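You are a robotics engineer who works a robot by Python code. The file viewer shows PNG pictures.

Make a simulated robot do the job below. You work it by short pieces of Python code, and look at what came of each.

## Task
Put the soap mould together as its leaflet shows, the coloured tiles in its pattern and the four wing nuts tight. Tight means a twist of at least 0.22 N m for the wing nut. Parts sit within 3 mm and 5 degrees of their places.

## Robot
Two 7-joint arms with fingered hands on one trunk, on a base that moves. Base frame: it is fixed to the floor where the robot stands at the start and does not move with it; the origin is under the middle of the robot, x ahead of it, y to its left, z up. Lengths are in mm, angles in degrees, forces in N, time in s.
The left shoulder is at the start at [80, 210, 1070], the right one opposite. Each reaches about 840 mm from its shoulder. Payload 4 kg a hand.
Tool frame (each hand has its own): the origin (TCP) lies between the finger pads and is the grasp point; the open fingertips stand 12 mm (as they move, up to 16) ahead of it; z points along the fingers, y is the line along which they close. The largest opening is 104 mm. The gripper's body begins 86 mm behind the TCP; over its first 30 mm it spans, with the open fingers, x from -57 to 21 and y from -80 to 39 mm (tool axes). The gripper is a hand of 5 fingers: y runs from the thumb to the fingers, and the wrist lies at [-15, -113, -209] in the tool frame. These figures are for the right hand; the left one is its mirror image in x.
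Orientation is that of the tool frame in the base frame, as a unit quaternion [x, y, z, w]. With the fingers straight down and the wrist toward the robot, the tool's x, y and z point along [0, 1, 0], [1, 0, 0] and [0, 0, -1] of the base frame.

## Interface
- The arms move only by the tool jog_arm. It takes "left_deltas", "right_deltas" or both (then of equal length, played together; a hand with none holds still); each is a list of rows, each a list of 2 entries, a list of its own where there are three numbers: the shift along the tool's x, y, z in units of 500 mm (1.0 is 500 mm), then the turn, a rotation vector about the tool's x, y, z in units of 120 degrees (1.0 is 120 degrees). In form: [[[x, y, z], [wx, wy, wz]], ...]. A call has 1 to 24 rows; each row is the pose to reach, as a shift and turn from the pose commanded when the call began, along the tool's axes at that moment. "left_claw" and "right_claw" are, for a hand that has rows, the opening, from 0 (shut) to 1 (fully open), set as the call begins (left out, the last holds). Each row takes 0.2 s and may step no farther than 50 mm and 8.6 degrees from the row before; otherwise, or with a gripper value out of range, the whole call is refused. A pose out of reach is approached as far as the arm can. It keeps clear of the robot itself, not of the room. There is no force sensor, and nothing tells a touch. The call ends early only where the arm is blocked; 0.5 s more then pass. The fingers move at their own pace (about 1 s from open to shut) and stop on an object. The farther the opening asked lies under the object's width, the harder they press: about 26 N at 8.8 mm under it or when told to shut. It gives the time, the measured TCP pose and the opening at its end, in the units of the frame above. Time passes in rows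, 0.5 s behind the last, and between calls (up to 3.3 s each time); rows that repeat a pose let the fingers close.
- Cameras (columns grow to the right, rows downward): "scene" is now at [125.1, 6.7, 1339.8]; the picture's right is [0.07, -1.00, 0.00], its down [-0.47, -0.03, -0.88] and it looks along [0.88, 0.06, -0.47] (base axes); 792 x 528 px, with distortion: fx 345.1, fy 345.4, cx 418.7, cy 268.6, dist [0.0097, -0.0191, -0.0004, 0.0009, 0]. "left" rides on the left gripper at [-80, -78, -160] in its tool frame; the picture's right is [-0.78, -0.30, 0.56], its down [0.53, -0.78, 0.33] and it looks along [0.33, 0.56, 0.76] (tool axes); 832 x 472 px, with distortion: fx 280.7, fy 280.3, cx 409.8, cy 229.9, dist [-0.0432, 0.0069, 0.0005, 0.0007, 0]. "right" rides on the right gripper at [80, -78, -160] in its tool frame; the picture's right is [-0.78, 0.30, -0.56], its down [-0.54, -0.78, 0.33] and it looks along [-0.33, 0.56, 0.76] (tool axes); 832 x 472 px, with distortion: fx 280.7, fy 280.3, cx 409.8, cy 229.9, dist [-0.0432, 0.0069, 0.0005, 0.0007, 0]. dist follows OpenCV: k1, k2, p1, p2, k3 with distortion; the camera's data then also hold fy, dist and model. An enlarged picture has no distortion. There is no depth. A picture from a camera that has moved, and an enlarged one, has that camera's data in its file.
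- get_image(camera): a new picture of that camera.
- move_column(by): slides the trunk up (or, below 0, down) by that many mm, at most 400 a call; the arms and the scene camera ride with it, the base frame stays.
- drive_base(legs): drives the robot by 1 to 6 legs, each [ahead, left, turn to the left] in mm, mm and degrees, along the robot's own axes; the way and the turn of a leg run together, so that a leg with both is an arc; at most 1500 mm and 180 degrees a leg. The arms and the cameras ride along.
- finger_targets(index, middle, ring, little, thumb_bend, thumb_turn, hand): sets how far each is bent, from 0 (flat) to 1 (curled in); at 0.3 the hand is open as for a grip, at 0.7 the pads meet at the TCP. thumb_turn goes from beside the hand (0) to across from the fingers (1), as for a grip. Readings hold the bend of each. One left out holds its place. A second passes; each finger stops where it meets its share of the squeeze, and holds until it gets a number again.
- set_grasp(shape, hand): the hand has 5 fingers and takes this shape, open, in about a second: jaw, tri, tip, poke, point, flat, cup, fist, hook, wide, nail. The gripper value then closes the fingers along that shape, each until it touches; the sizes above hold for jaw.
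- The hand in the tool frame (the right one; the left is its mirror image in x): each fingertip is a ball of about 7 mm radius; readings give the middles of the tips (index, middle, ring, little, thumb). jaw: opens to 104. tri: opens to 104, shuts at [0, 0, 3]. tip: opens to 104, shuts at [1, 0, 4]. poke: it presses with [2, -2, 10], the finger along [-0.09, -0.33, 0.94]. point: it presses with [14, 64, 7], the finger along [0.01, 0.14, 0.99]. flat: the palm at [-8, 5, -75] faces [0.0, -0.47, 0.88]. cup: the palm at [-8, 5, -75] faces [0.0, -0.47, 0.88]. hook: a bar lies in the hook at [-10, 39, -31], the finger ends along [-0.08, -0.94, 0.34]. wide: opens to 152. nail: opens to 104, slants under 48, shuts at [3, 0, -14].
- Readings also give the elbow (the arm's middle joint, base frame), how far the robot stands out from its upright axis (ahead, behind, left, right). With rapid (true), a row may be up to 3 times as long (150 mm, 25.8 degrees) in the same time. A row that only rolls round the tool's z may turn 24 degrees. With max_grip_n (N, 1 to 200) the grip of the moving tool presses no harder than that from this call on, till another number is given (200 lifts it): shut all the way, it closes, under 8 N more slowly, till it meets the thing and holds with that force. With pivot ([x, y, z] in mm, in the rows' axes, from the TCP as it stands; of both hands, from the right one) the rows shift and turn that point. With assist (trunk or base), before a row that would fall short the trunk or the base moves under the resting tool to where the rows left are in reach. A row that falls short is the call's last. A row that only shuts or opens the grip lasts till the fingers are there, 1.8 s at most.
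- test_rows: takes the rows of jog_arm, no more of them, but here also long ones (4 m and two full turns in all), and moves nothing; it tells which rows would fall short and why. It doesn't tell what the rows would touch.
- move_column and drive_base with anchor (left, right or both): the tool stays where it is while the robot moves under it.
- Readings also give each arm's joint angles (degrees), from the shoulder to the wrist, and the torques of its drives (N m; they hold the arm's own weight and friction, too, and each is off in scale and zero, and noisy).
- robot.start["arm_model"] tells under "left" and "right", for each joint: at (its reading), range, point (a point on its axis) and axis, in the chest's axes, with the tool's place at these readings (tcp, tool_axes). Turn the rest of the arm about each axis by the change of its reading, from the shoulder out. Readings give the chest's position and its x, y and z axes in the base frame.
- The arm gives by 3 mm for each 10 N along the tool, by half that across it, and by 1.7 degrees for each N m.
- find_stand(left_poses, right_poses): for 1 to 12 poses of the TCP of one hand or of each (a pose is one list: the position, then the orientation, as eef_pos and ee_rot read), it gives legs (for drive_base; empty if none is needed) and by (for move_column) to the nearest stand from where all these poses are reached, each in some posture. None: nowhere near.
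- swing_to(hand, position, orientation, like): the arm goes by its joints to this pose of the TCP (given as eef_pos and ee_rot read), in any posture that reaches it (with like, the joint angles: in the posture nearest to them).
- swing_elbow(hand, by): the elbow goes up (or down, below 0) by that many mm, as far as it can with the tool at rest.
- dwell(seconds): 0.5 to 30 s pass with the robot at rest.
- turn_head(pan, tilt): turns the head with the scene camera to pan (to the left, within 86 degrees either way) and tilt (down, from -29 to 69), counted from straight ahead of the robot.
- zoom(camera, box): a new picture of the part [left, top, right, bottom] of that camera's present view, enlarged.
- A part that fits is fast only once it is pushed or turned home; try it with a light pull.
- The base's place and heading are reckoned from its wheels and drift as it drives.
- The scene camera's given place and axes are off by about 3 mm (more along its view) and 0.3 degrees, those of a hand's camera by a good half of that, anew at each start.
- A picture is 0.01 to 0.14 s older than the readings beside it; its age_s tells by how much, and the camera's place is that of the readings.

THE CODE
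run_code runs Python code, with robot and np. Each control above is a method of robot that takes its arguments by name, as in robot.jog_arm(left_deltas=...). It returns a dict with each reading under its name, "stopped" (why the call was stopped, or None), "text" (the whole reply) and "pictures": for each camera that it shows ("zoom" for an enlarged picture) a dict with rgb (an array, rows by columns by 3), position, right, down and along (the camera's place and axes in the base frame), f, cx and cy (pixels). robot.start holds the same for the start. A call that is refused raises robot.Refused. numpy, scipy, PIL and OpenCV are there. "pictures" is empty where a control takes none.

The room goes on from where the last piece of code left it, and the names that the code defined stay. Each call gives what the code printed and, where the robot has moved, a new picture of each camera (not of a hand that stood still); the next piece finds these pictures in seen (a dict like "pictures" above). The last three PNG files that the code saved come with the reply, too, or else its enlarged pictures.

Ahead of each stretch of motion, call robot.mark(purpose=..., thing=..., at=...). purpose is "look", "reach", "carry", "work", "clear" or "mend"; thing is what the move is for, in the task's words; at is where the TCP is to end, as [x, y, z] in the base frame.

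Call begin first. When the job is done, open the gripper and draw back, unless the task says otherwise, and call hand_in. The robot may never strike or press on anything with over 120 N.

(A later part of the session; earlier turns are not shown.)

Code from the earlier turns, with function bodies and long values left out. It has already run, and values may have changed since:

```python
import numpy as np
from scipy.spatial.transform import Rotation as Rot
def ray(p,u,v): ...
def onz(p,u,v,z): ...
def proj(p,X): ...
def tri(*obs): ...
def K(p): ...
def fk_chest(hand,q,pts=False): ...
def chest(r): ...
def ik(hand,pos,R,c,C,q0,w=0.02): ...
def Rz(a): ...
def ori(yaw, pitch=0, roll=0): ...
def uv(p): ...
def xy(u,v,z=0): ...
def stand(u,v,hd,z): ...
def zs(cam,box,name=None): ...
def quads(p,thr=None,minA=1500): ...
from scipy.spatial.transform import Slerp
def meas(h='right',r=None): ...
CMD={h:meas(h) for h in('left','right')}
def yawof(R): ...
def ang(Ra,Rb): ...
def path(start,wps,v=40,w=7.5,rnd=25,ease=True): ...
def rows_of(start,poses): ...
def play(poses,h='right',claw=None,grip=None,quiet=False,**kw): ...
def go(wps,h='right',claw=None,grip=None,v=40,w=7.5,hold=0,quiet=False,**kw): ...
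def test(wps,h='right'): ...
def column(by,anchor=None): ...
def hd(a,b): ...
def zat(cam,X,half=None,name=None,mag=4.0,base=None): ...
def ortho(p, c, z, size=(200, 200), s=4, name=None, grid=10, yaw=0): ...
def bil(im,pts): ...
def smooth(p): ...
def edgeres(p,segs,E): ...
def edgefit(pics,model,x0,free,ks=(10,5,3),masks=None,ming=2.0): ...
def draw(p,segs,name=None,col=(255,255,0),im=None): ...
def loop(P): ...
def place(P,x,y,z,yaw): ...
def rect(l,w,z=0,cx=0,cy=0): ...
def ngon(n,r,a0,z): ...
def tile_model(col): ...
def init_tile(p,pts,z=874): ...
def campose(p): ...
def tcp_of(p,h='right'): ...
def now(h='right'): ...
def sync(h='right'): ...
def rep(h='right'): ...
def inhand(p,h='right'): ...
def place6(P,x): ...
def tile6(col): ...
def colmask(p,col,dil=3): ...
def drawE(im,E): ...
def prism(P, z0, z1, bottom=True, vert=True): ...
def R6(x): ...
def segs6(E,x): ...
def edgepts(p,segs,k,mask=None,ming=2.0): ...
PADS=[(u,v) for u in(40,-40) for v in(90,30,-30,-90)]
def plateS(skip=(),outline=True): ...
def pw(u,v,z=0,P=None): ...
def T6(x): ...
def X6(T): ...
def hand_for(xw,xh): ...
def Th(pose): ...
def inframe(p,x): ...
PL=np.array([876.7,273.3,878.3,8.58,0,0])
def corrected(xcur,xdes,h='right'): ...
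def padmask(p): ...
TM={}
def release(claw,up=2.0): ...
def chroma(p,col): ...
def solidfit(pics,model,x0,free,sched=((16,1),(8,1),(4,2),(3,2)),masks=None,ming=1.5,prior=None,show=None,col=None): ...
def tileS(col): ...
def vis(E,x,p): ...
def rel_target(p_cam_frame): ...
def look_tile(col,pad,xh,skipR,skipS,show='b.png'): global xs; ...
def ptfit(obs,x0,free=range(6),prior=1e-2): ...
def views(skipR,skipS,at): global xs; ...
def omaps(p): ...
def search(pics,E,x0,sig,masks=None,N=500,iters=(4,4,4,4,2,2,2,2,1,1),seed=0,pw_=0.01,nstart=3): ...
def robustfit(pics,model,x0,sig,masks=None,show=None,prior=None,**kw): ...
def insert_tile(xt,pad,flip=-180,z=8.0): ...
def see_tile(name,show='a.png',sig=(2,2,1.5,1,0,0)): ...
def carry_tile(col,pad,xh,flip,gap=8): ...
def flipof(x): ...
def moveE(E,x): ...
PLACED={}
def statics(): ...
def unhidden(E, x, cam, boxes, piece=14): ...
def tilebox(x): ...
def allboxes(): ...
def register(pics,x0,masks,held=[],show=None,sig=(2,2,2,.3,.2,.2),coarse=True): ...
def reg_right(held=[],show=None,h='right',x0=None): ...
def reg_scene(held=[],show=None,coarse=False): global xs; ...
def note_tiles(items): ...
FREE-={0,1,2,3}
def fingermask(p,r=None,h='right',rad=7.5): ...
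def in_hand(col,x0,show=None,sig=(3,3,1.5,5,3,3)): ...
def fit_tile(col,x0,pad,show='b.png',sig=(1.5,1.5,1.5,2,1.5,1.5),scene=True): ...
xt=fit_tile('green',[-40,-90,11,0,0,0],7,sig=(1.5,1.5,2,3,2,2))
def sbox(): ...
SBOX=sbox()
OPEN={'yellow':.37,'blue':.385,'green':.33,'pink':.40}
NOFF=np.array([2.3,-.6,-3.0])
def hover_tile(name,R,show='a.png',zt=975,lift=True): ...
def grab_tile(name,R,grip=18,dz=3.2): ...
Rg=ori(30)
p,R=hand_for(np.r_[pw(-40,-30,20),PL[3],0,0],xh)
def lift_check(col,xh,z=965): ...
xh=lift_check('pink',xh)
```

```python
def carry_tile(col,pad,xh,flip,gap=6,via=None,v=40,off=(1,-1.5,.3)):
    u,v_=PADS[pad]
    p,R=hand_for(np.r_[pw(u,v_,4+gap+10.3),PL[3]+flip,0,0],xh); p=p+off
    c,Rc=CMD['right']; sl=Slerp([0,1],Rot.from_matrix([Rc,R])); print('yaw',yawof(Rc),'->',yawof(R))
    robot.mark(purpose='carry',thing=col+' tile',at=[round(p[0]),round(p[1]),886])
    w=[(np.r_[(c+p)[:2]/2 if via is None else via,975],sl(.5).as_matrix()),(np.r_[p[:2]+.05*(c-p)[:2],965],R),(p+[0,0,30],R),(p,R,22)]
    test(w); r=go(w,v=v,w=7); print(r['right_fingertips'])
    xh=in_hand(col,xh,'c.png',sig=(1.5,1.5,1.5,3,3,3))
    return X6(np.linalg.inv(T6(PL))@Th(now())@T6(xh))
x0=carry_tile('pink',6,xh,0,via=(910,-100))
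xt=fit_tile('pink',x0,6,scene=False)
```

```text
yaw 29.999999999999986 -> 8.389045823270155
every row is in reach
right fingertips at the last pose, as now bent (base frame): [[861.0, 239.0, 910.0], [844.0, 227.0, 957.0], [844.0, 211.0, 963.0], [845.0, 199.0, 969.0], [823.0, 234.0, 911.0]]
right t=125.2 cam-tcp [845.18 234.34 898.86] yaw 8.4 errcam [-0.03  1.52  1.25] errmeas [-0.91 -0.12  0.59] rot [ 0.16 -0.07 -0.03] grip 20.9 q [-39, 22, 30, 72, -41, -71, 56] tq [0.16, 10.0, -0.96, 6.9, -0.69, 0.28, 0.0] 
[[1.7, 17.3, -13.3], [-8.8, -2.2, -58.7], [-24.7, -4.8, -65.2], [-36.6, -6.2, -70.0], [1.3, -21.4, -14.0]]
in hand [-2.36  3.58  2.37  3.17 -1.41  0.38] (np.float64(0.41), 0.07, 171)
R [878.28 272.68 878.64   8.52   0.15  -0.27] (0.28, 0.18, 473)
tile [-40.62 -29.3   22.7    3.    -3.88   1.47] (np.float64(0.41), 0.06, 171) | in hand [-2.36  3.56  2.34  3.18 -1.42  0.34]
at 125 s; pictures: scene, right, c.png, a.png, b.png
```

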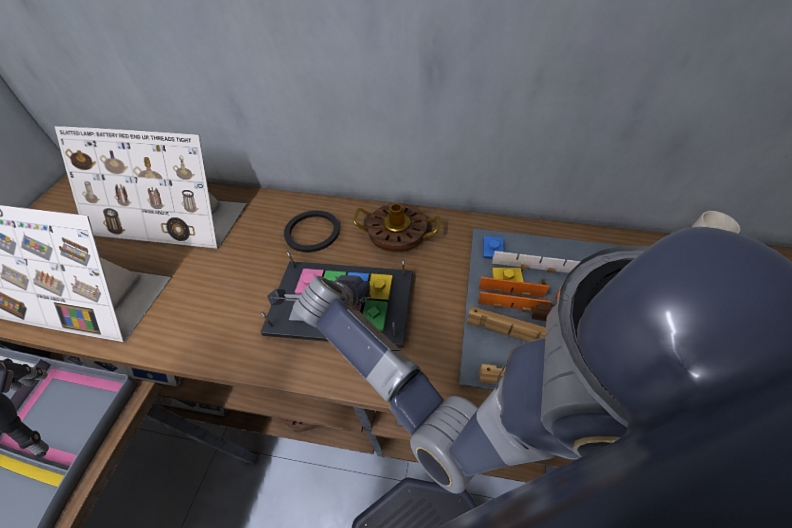

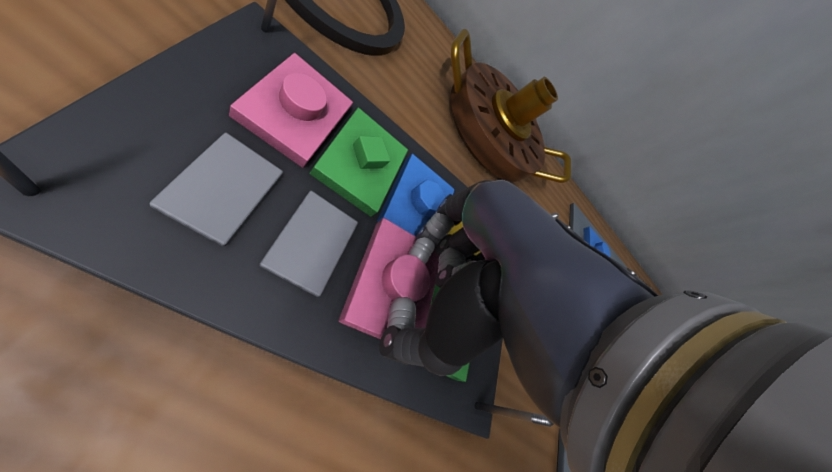

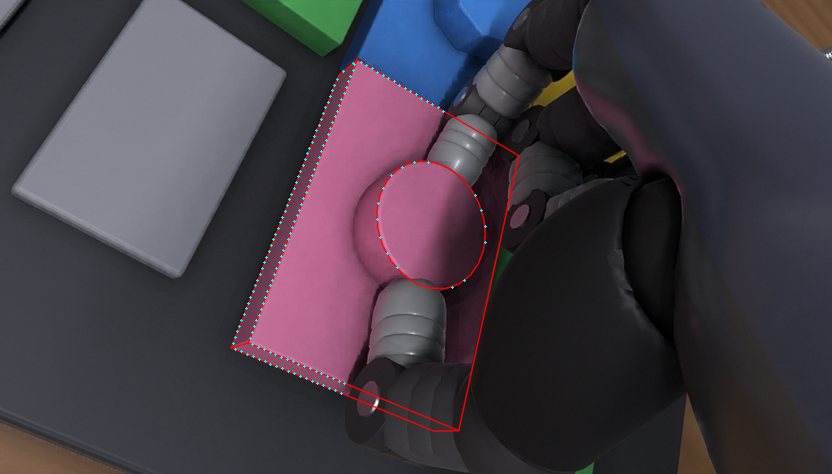

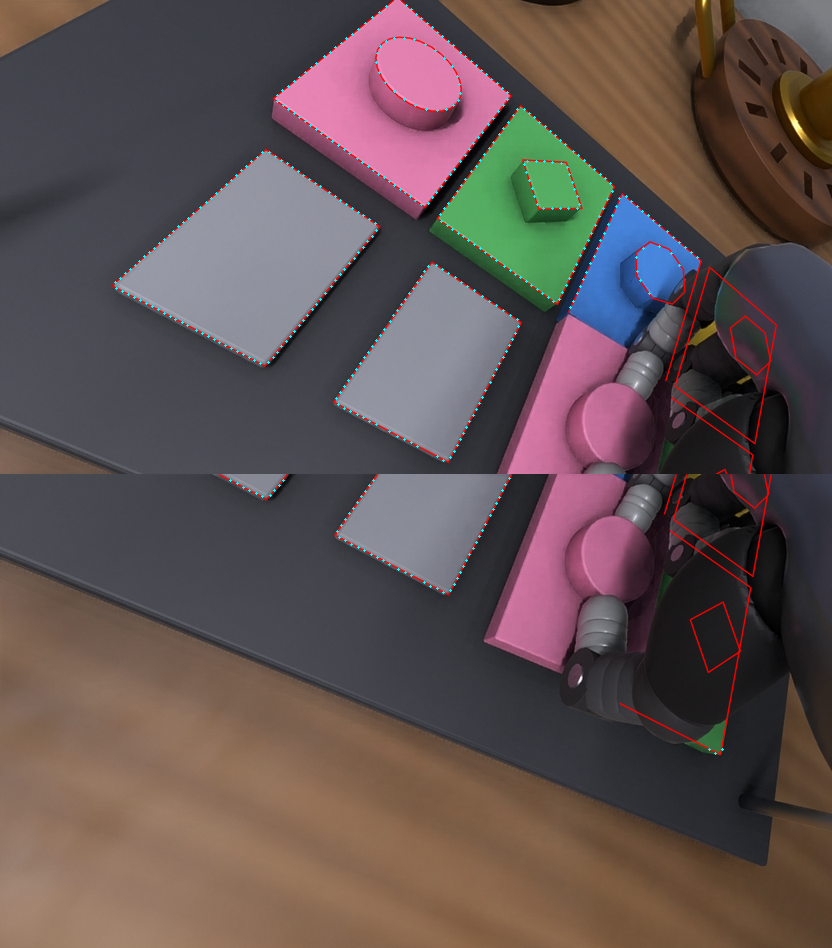

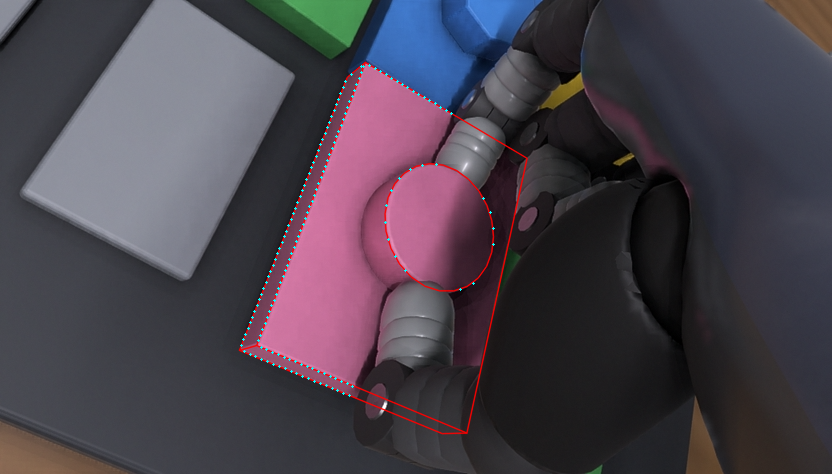

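```python
insert_tile(xt,6,flipof(xt),z=8)
xt=fit_tile('pink',[-40,-30,11,0,0,0],6,sig=(1.5,1.5,2,3,2,2),scene=False)
```

```text
right t=126.4 cam-tcp [843.83 234.09 884.97] yaw 5.6 errcam [-1.86  1.84  2.39] errmeas [-1.39  0.65  3.22] rot [ 0.02 -0.17  0.24] grip 21.7 q [-40, 20, 30, 72, -42, -67, 63] tq [0.7, 8.0, -0.45, 4.07, -0.47, 0.29, 0.07] 
[[1.7, 17.3, -13.3], [-8.8, -2.2, -58.7], [-24.7, -4.8, -65.2], [-36.6, -6.2, -70.0], [1.3, -21.4, -14.0]]
R [875.72 272.78 877.61   8.62   0.16  -0.18] (0.27, 0.19, 513)
tile [-39.42 -29.81  10.24  -0.02  -0.45   0.19] (np.float64(0.39), 0.09, 171) | in hand [-2.28  3.58  2.61  3.   -1.71  0.69]
at 126 s; pictures: scene, right, a.png, b.png
```

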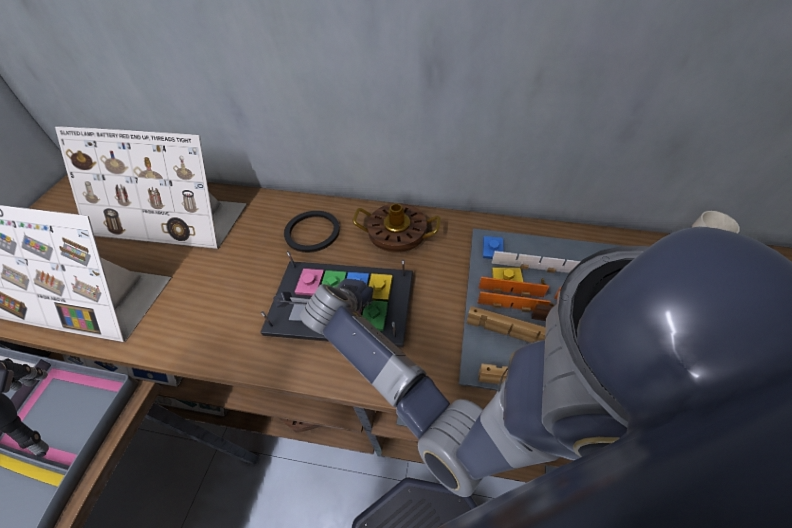

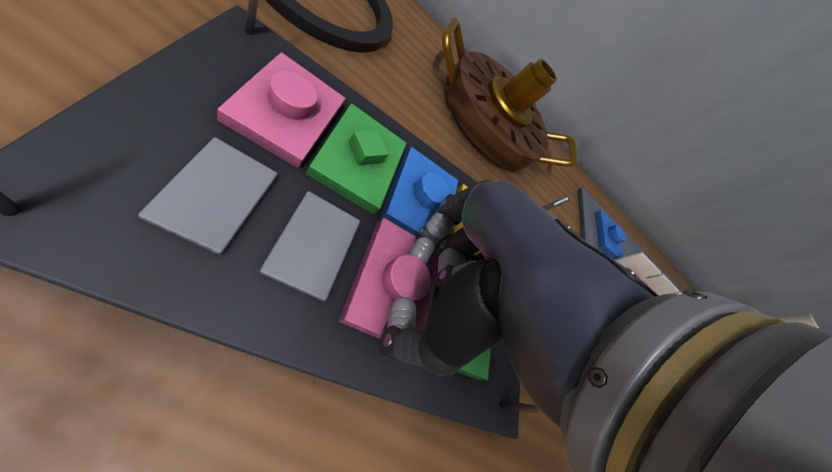

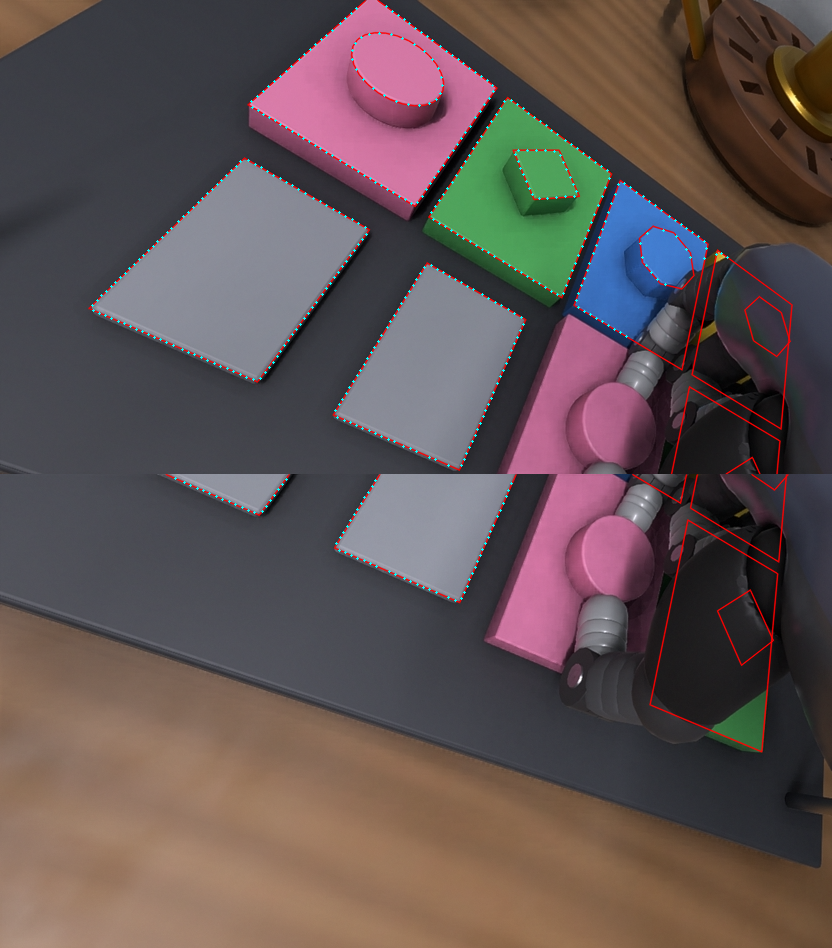

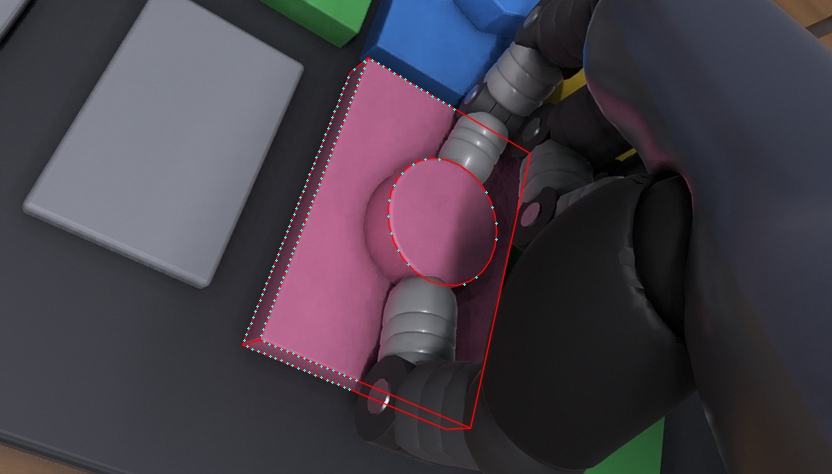

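```python
FREE.discard(6); PLACED[6]=('pink',np.r_[xt[:2],10.15,xt[3],0,0])
robot.mark(purpose='clear',thing='pink tile',at=[844,234,975])
release(.41,2)
Rg=ori(TM['blue1'][3]+67.5,0,-10); x=hover_tile('blue1',Rg)
zat('scene',x[:3]+[0,0,30],mag=6,name='b.png');
```

```text
every row is in reach
right fingertips at the last pose, as now bent (base frame): [[1149.0, -49.0, 918.0], [1144.0, -78.0, 963.0], [1158.0, -85.0, 972.0], [1168.0, -88.0, 980.0], [1135.0, -102.0, 919.0]]
right t=130.7 cam-tcp [1146.43  -72.62  906.69] yaw 74.0 errcam [-0.44  3.11  1.25] errmeas [0.23 0.82 0.96] rot [0.19 0.17 0.13] grip 41.3 q [43, 50, 35, 32, 13, -70, -101] tq [-0.43, 16.03, -0.51, 5.74, 0.61, 0.03, 0.07] 
blue1 [1144.28  -73.71  877.57    6.25    0.      0.  ] (np.float64(0.38), 0.2, 146)
at 131 s; pictures: scene, right, a.png, b.png
```

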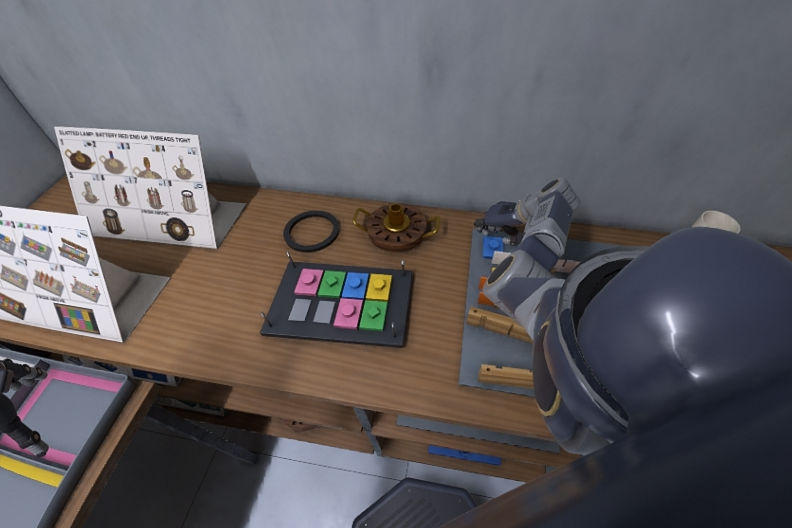

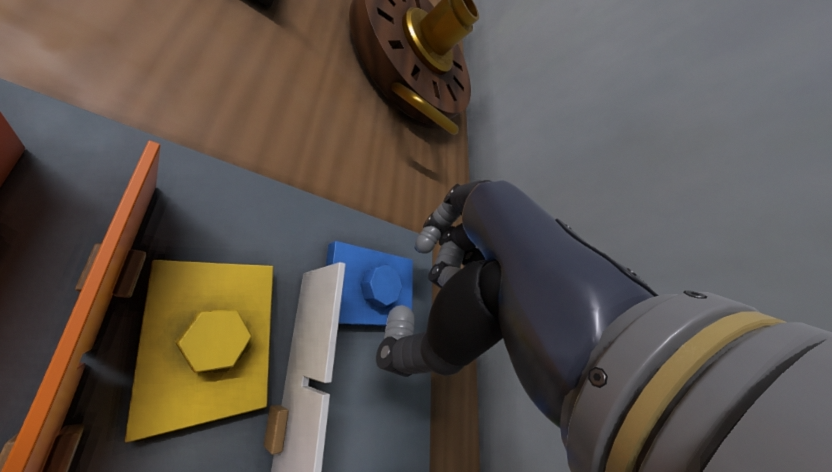

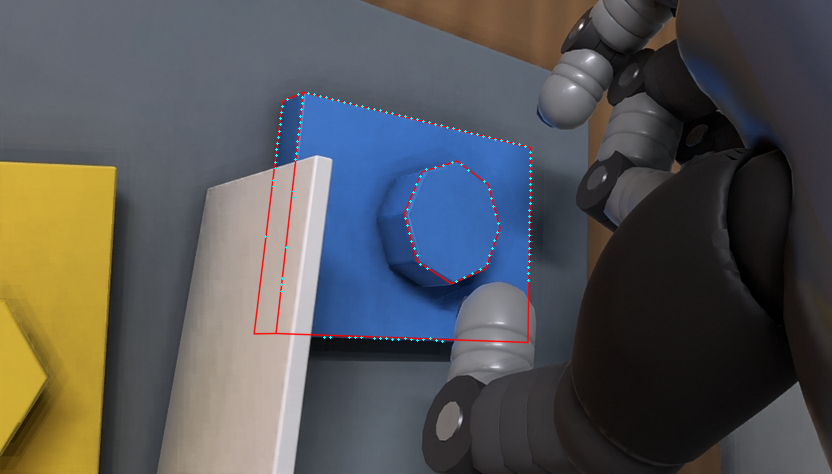

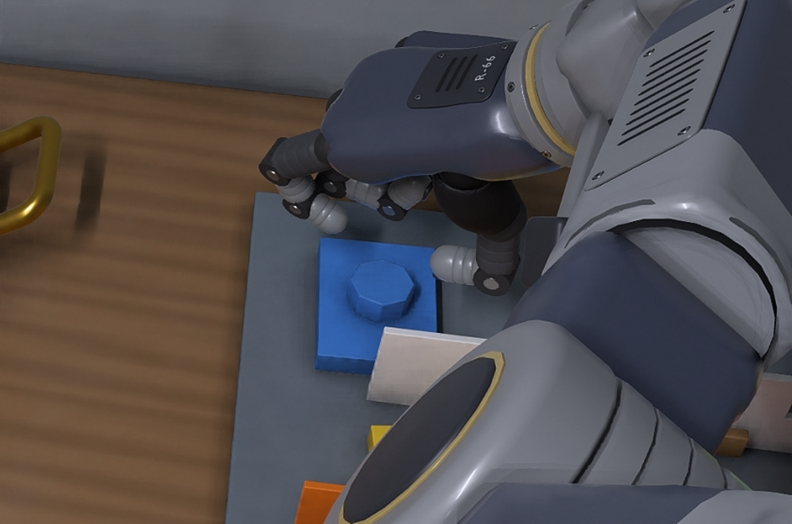

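```python
test([(CMD['right'][0]+[0,0,-33],None)])
xh=grab_tile('blue1',Rg,dz=2.4)
robot.mark(purpose='carry',thing='blue tile',at=[826,353,886])
xh=lift_check('blue',xh)
```

```text
every row is in reach
right fingertips at the last pose, as now bent (base frame): [[1151.0, -48.0, 886.0], [1146.0, -79.0, 920.0], [1159.0, -86.0, 931.0], [1168.0, -90.0, 939.0], [1135.0, -101.0, 887.0]]
right t=132.1 cam-tcp [1148.    -76.38  876.04] yaw 73.9 errcam [0.54 0.61 1.68] errmeas [ 1.14 -0.71 -0.86] rot [0.13 0.09 0.07] grip 41.4 q [47, 51, 35, 22, 13, -63, -105] tq [0.21, 16.07, -0.41, 4.82, 0.28, 0.11, -0.03] 
blue1 [1144.62  -75.22  878.94    6.25    0.      0.  ] (np.float64(0.21), 0.32, 112)
before closing, in hand [  0.18   3.01   3.47 -67.34   3.7    9.17] off [-0.63  0.98  0.94]
right t=133.3 cam-tcp [1147.72  -76.89  874.6 ] yaw 74.0 errcam [ 0.77 -0.7  -0.32] errmeas [ 0.45 -0.3  -1.82] rot [0.21 0.09 0.15] grip 23.6 q [46, 51, 35, 22, 13, -63, -104] tq [-0.06, 16.17, -0.26, 4.8, 0.55, 0.01, 0.0] 
[[1.5, 17.4, -13.9], [-8.6, -4.3, -48.3], [-24.7, -6.9, -57.1], [-36.5, -7.6, -63.1], [2.0, -21.4, -14.3]]
in hand [ -1.13   2.8    3.92 -68.09   2.49   8.65] (np.float64(0.18), 0.17, 87)
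right t=135.8 cam-tcp [1147.3   -74.59  967.5 ] yaw 73.9 errcam [0.35 1.6  2.5 ] errmeas [0.65 0.8  0.2 ] rot [0.08 0.08 0.08] grip 21.0 q [40, 50, 36, 44, 11, -80, -96] tq [-0.4, 16.29, -0.74, 5.73, 0.69, 0.04, 0.08] 
[[3.6, 17.1, -13.4], [-8.6, -2.4, -59.2], [-24.7, -4.7, -65.3], [-36.7, -4.7, -71.4], [3.0, -20.5, -13.7]]
in hand [ -0.83   3.54   2.39 -66.06   3.63   8.55] (np.float64(0.4), 0.13, 154)
at 136 s; pictures: scene, right, c.png
```

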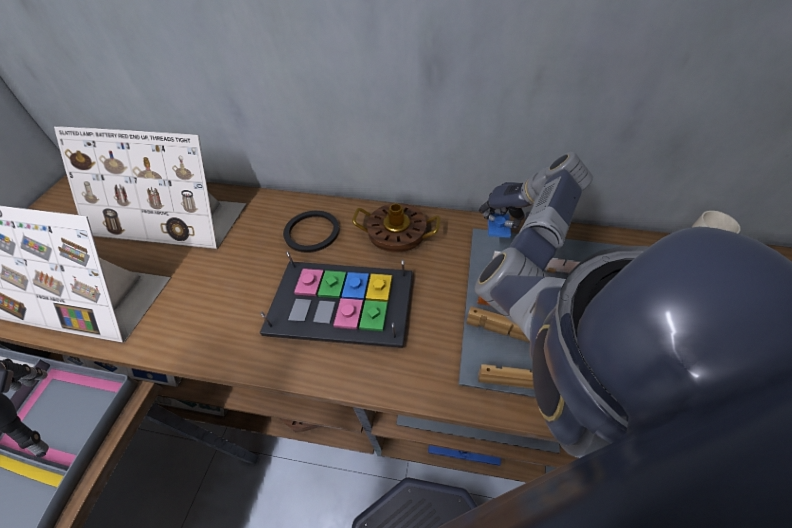

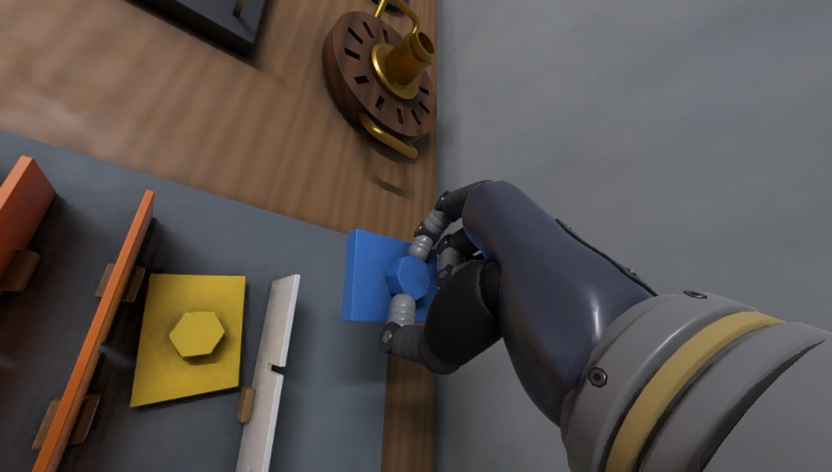

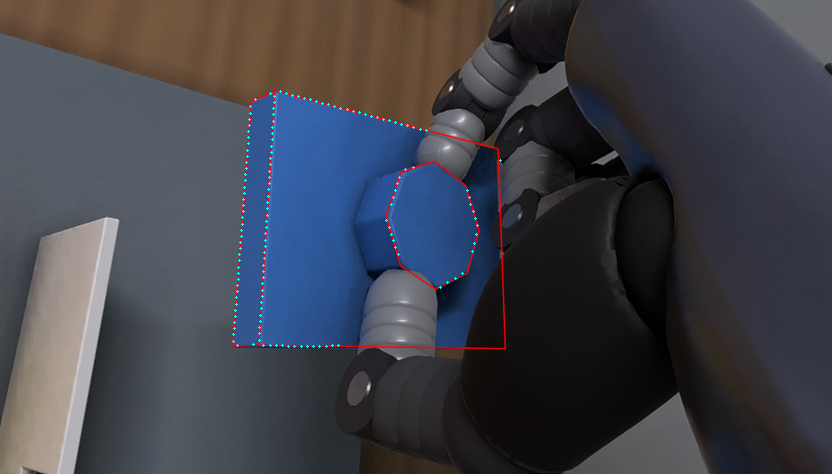

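```python
x0=carry_tile('blue',4,xh,0,via=(960,120),off=(1,-1.5,-.7))
xt=fit_tile('blue',x0,4,scene=True)
```

```text
yaw 73.83410839597029 -> 74.92675184024984
every row is in reach
right fingertips at the last pose, as now bent (base frame): [[827.0, 373.0, 908.0], [827.0, 354.0, 956.0], [840.0, 347.0, 965.0], [851.0, 344.0, 972.0], [818.0, 337.0, 909.0]]
right t=139.8 cam-tcp [826.13 357.19 897.21] yaw 75.2 errcam [-2.56  2.57  1.1 ] errmeas [-2.28  1.58 -0.02] rot [ 0.02 -0.1   0.31] grip 20.8 q [-27, 32, 22, 57, -7, -48, -22] tq [-0.32, 13.91, -0.86, 7.25, 0.02, 0.76, 0.04] 
[[3.9, 17.2, -13.1], [-8.6, -2.4, -59.2], [-25.2, -4.3, -65.0], [-36.7, -4.7, -71.4], [4.3, -19.6, -13.8]]
in hand [ -0.69   4.2    2.85 -68.49   3.6    9.52] (np.float64(0.43), 0.14, 159)
S [876.41 277.16 880.14   8.95   0.16  -0.33] (0.0, 0.16, 209)
R [876.61 272.73 880.21   8.58   0.2    0.07] (0.08, 0.16, 215)
tile [-42.12  92.23  19.04  -2.27  -0.23   0.81] (np.float64(0.33), 0.35, 253) | in hand [ -0.87   4.36   3.18 -68.61   3.22   9.7 ]
at 140 s; pictures: scene, right, c.png, a.png, b.png
```

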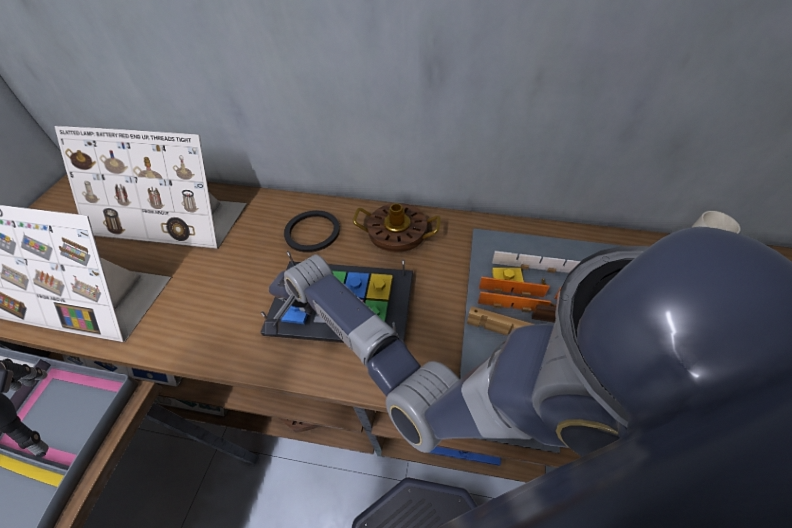

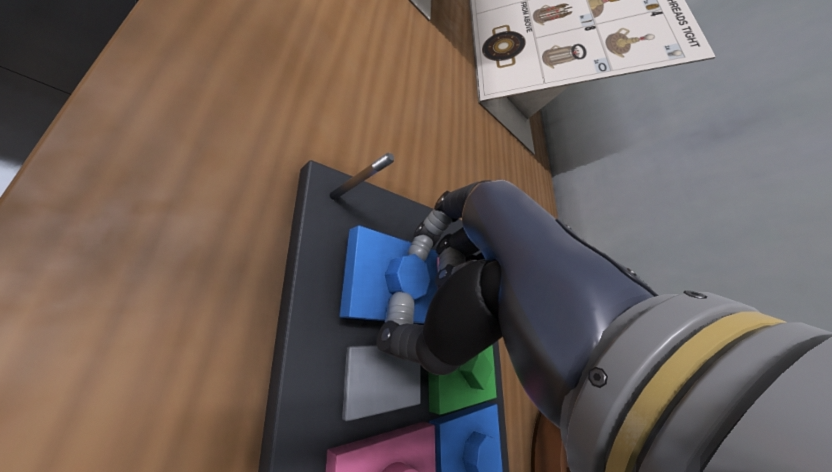

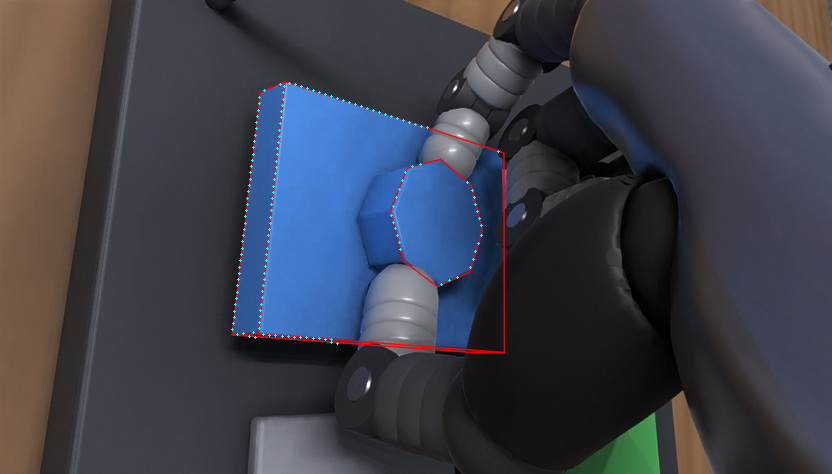

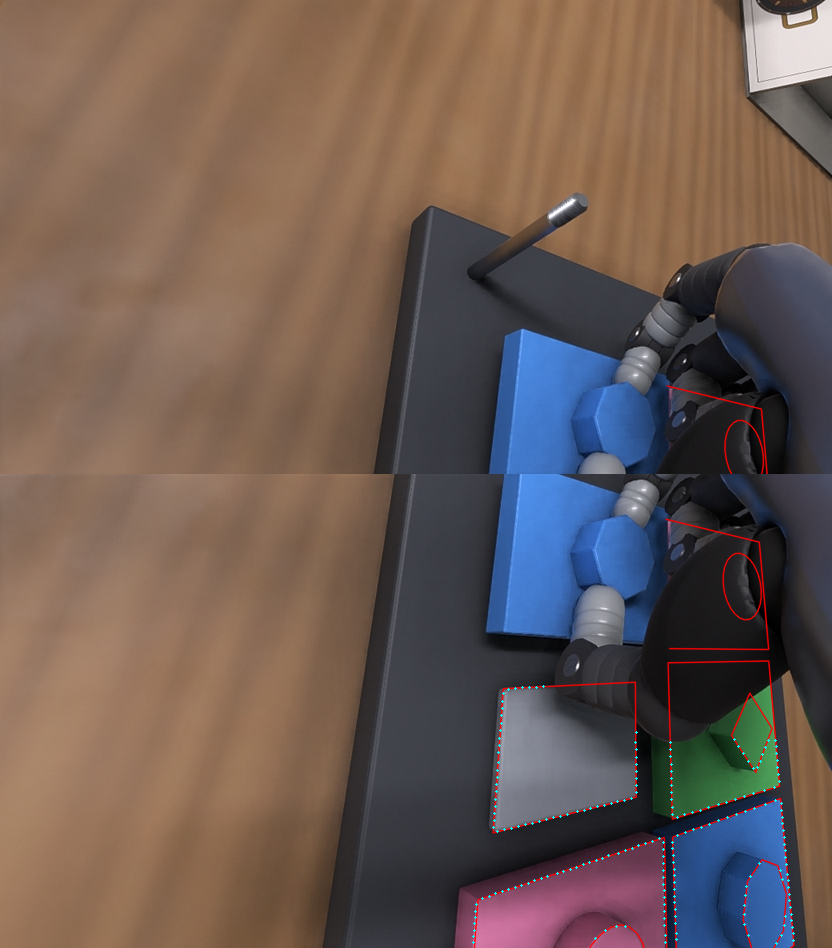

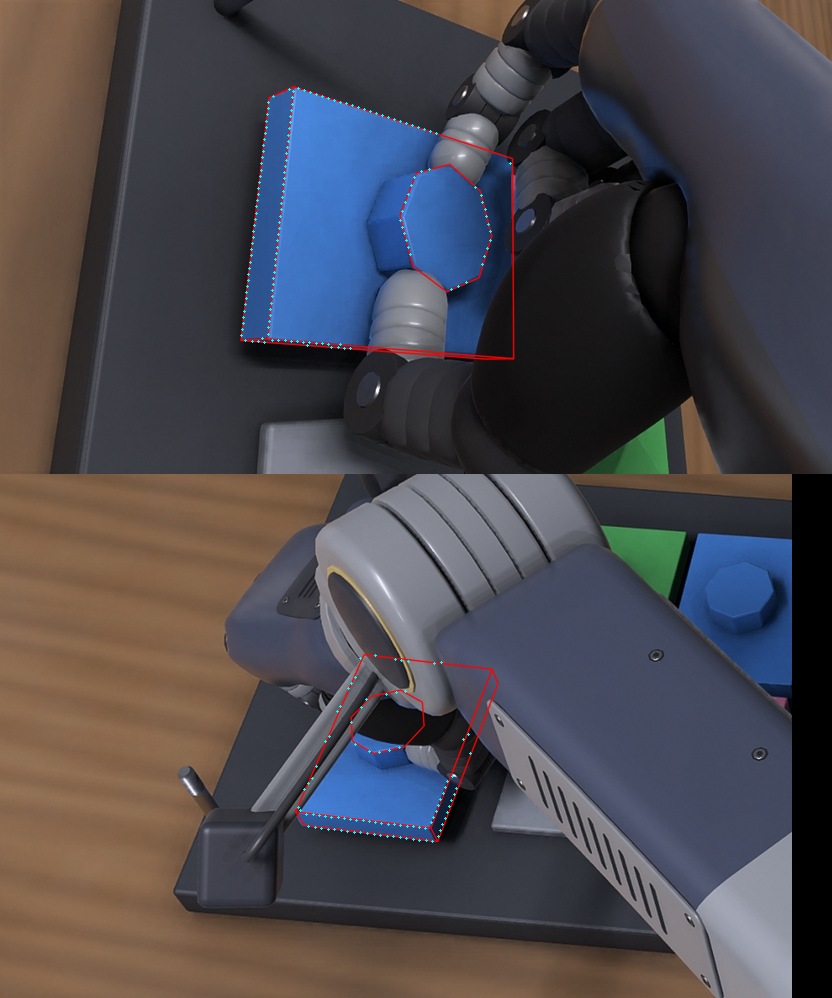

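```python
insert_tile(xt,4,flipof(xt),z=8)
xt=fit_tile('blue',[-40,90,11,0,0,0],4,sig=(1.5,1.5,2,3,2,2),scene=True)
```

```text
right t=140.8 cam-tcp [829.   355.27 887.58] yaw 77.1 errcam [-2.27  2.24  2.42] errmeas [-1.66  0.97  1.04] rot [-0.08 -0.11 -0.08] grip 20.6 q [-26, 31, 21, 56, -5, -46, -25] tq [-0.17, 12.31, -0.72, 5.32, -0.09, 0.47, 0.12] 
[[3.9, 17.2, -13.1], [-8.6, -2.4, -59.2], [-25.2, -4.3, -65.0], [-36.7, -4.7, -71.4], [4.5, -19.8, -15.4]]
S [876.4  277.14 880.08   8.95   0.1   -0.36] (0.0, 0.17, 214)
R [876.49 273.11 879.85   8.61   0.22   0.16] (0.08, 0.19, 213)
tile [-39.26  89.43   9.56  -0.29  -0.63  -0.6 ] (np.float64(0.25), 0.36, 237) | in hand [ -0.67   4.17   3.06 -68.52   2.72   9.17]
at 141 s; pictures: scene, right, a.png, b.png
```

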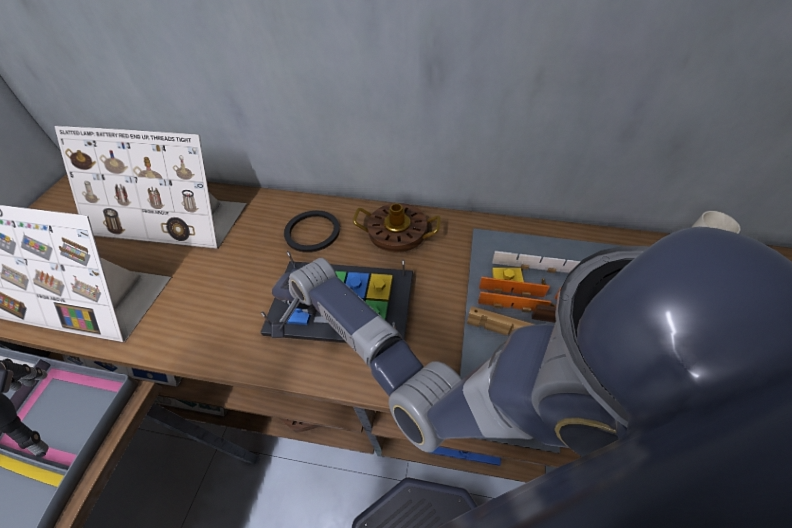

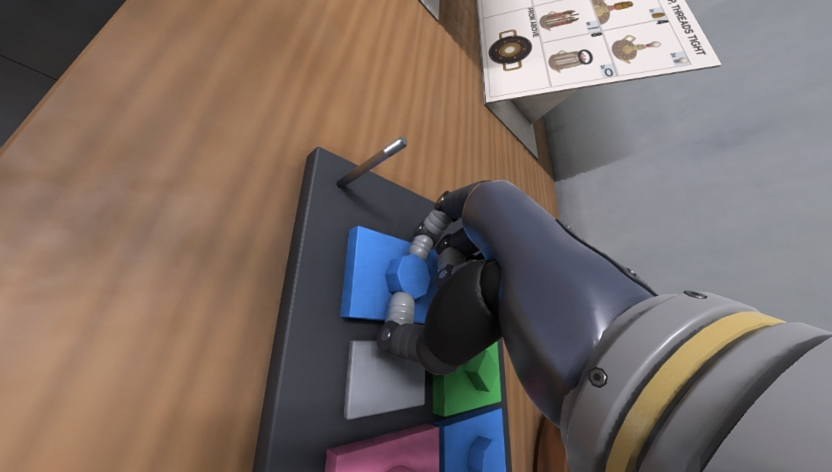

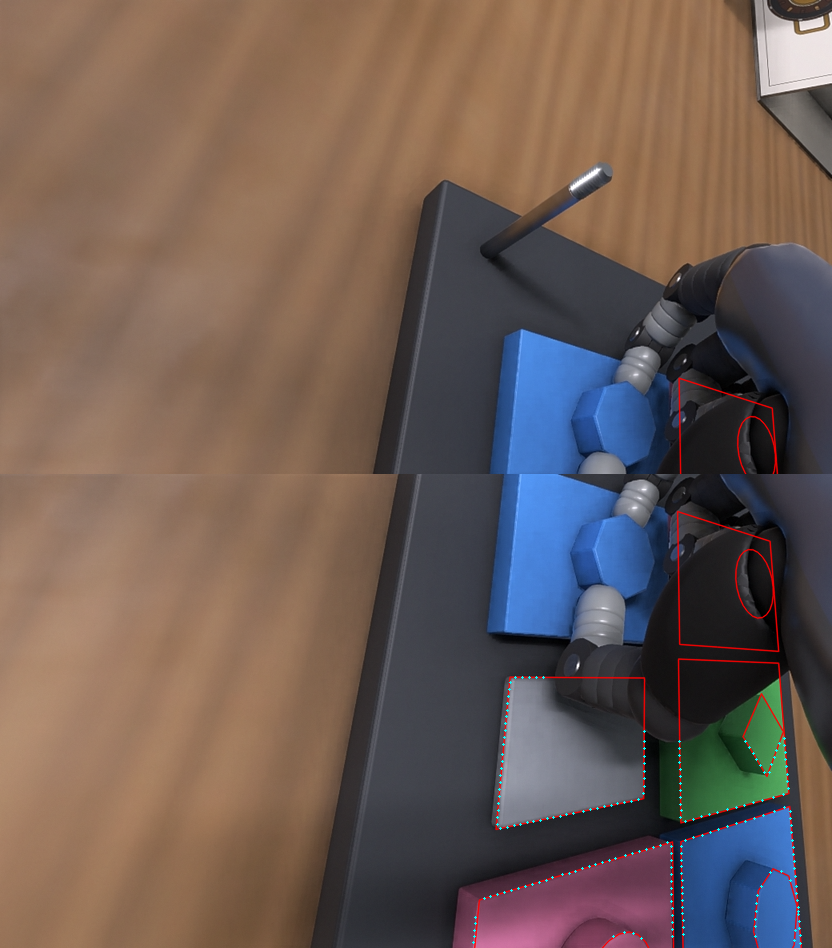

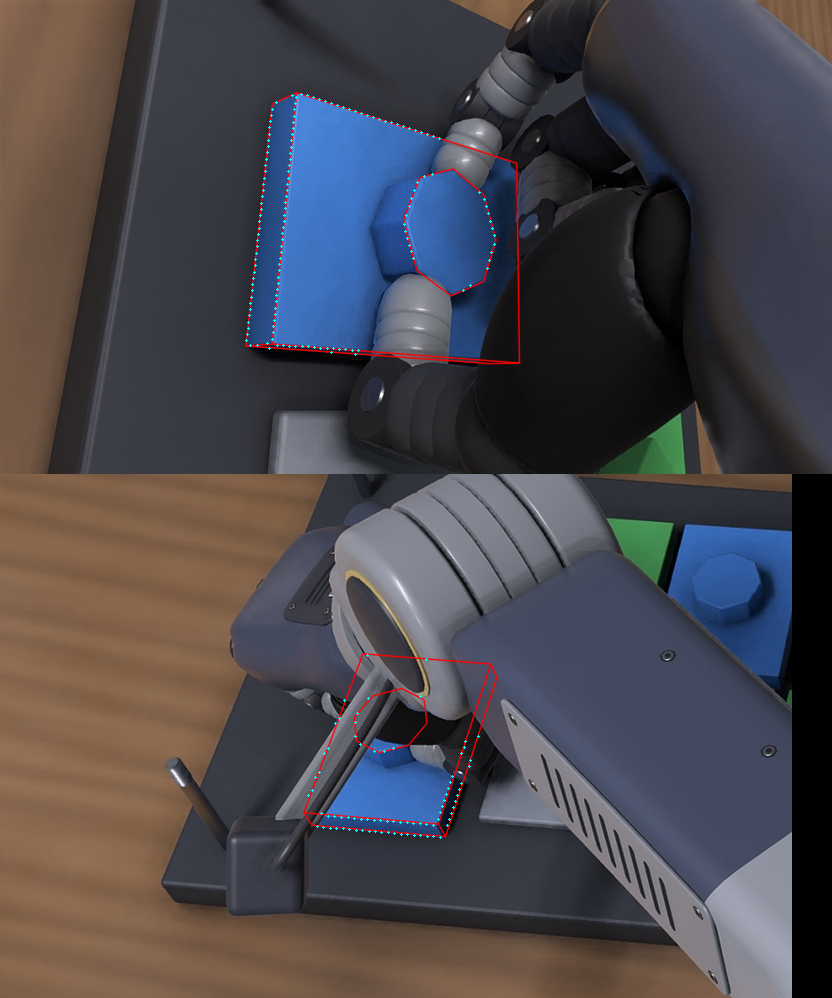

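```python
FREE.discard(4); PLACED[4]=('blue',np.r_[-39.6,89.6,10.15,0,0,0])
robot.mark(purpose='clear',thing='blue tile',at=[829,355,975])
release(.385,2)
Rg=ori(TM['yellow1'][3],0,-12); x=hover_tile('yellow1',Rg)
zat('scene',x[:3]+[0,0,30],mag=6,name='b.png');
note_tiles([(4,'blue'),(6,'pink'),(7,'green')])
```

```text
every row is in reach
right fingertips at the last pose, as now bent (base frame): [[1043.0, -96.0, 918.0], [1053.0, -125.0, 953.0], [1067.0, -125.0, 966.0], [1077.0, -124.0, 973.0], [1055.0, -150.0, 920.0]]
right t=146.6 cam-tcp [1053.89 -119.7   905.24] yaw 103.1 errcam [ 0.57  2.3  -0.3 ] errmeas [ 1.08  0.4  -1.14] rot [0.03 0.03 0.08] grip 39.5 q [47, 41, 32, 47, 16, -96, -128] tq [-0.53, 14.17, -0.64, 5.55, 0.64, -0.37, 0.09] 
yellow1 [1051.17 -120.78  877.23  103.2     0.     -0.  ] (np.float64(0.46), 0.42, 191)
4 blue [-39.99  89.64  10.15   0.02   0.     0.  ] (np.float64(0.72), 0.28, 115)
6 pink [-39.94 -29.86  10.15   0.02  -0.     0.  ] (np.float64(0.74), 0.24, 120)
7 green [-39.88 -90.48  10.15   0.06   0.    -0.  ] (np.float64(0.72), 0.23, 122)
at 147 s; pictures: scene, right, a.png, b.png
```

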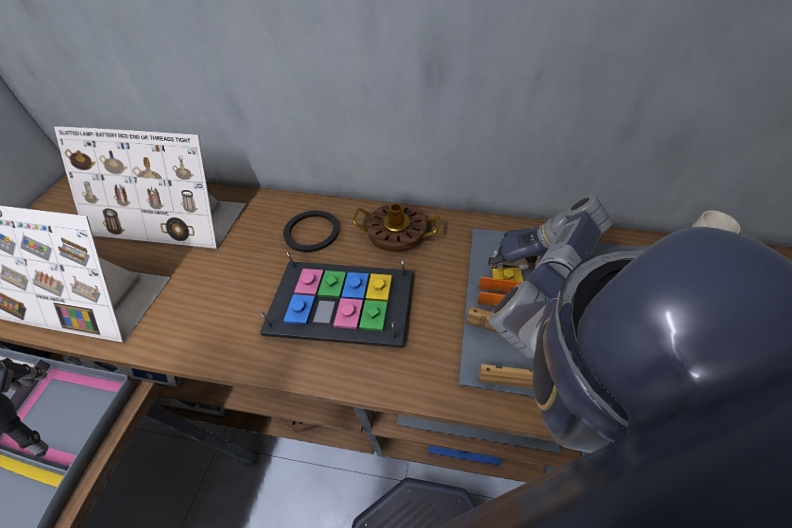

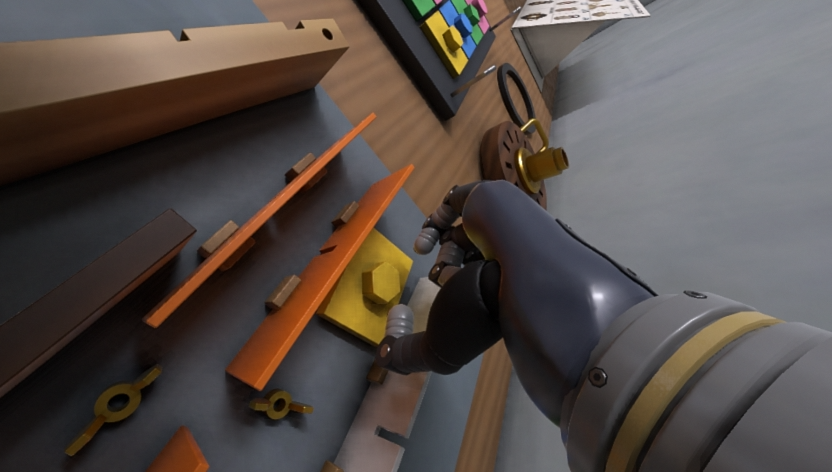

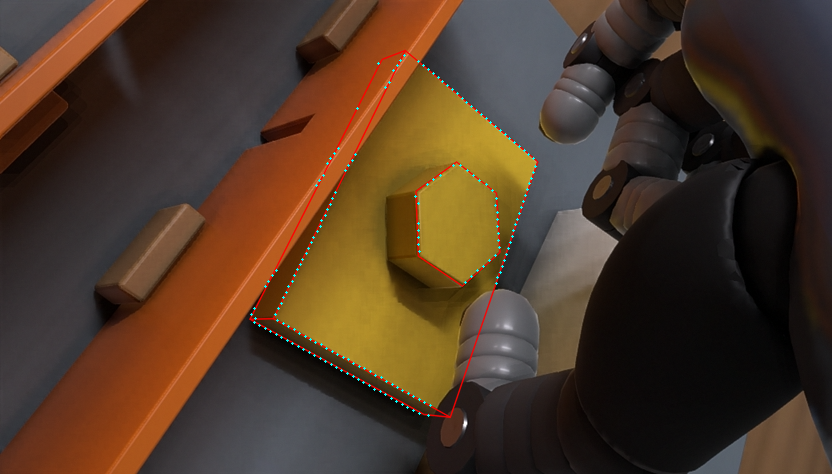

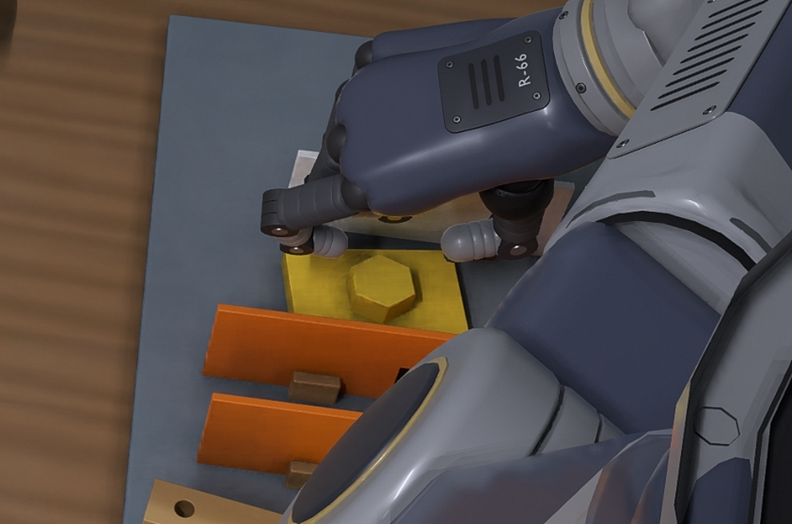

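```python
N1=zs('right',[50,355,190,465],'a.png'); N2=zs('right',[225,370,345,440],'b.png'); O1=zs('right',[130,100,440,400])
xh=grab_tile('yellow1',Rg,dz=2.4)
robot.mark(purpose='carry',thing='yellow tile',at=[835,296,886])
xh=lift_check('yellow',xh)
```

```text
right t=148.1 cam-tcp [1051.32 -120.98  875.12] yaw 103.0 errcam [-1.82  0.9  -0.55] errmeas [-0.74  0.98 -0.97] rot [-0.01  0.06 -0.03] grip 39.3 q [49, 40, 32, 41, 16, -91, -131] tq [-0.12, 14.85, -0.8, 4.93, 0.53, -0.29, 0.03] 
yellow1 [1051.04 -122.79  877.33  102.53    0.     -0.  ] (np.float64(0.17), 0.49, 92)
before closing, in hand [-1.7   0.21  2.31 -0.44 11.94  0.09] off [ 2.26 -0.6   0.34]
right t=149.1 cam-tcp [1054.27 -120.44  877.52] yaw 103.0 errcam [-0.68  1.92  1.64] errmeas [-0.95  1.16  1.22] rot [-0.03  0.03  0.03] grip 20.9 q [49, 41, 31, 40, 16, -91, -131] tq [-0.13, 14.19, -0.58, 5.04, 0.53, -0.31, 0.0] 
[[3.0, 16.0, -13.3], [-9.4, -4.2, -48.2], [-24.7, -7.1, -55.8], [-36.0, -7.5, -62.0], [1.5, -22.0, -13.6]]
in hand [-6.31 -0.79  1.17 -6.48 11.05 -4.34] (np.float64(0.31), 0.15, 137)
right t=151.0 cam-tcp [1055.42 -119.36  965.79] yaw 103.1 errcam [0.46 3.   0.79] errmeas [-0.75  0.36 -0.7 ] rot [0.05 0.02 0.08] grip 19.2 q [45, 42, 33, 56, 16, -105, -123] tq [0.3, 15.26, -1.05, 5.16, 0.57, -0.21, 0.05] 
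[[3.2, 17.2, -13.1], [-8.7, -2.7, -58.2], [-25.5, -4.9, -65.1], [-37.1, -5.7, -69.8], [2.8, -19.5, -14.2]]
in hand [-1.22  3.83  2.9  -0.58 11.26  0.47] (np.float64(0.37), 0.16, 179)
at 151 s; pictures: scene, right, a.png, b.png, c.png
```

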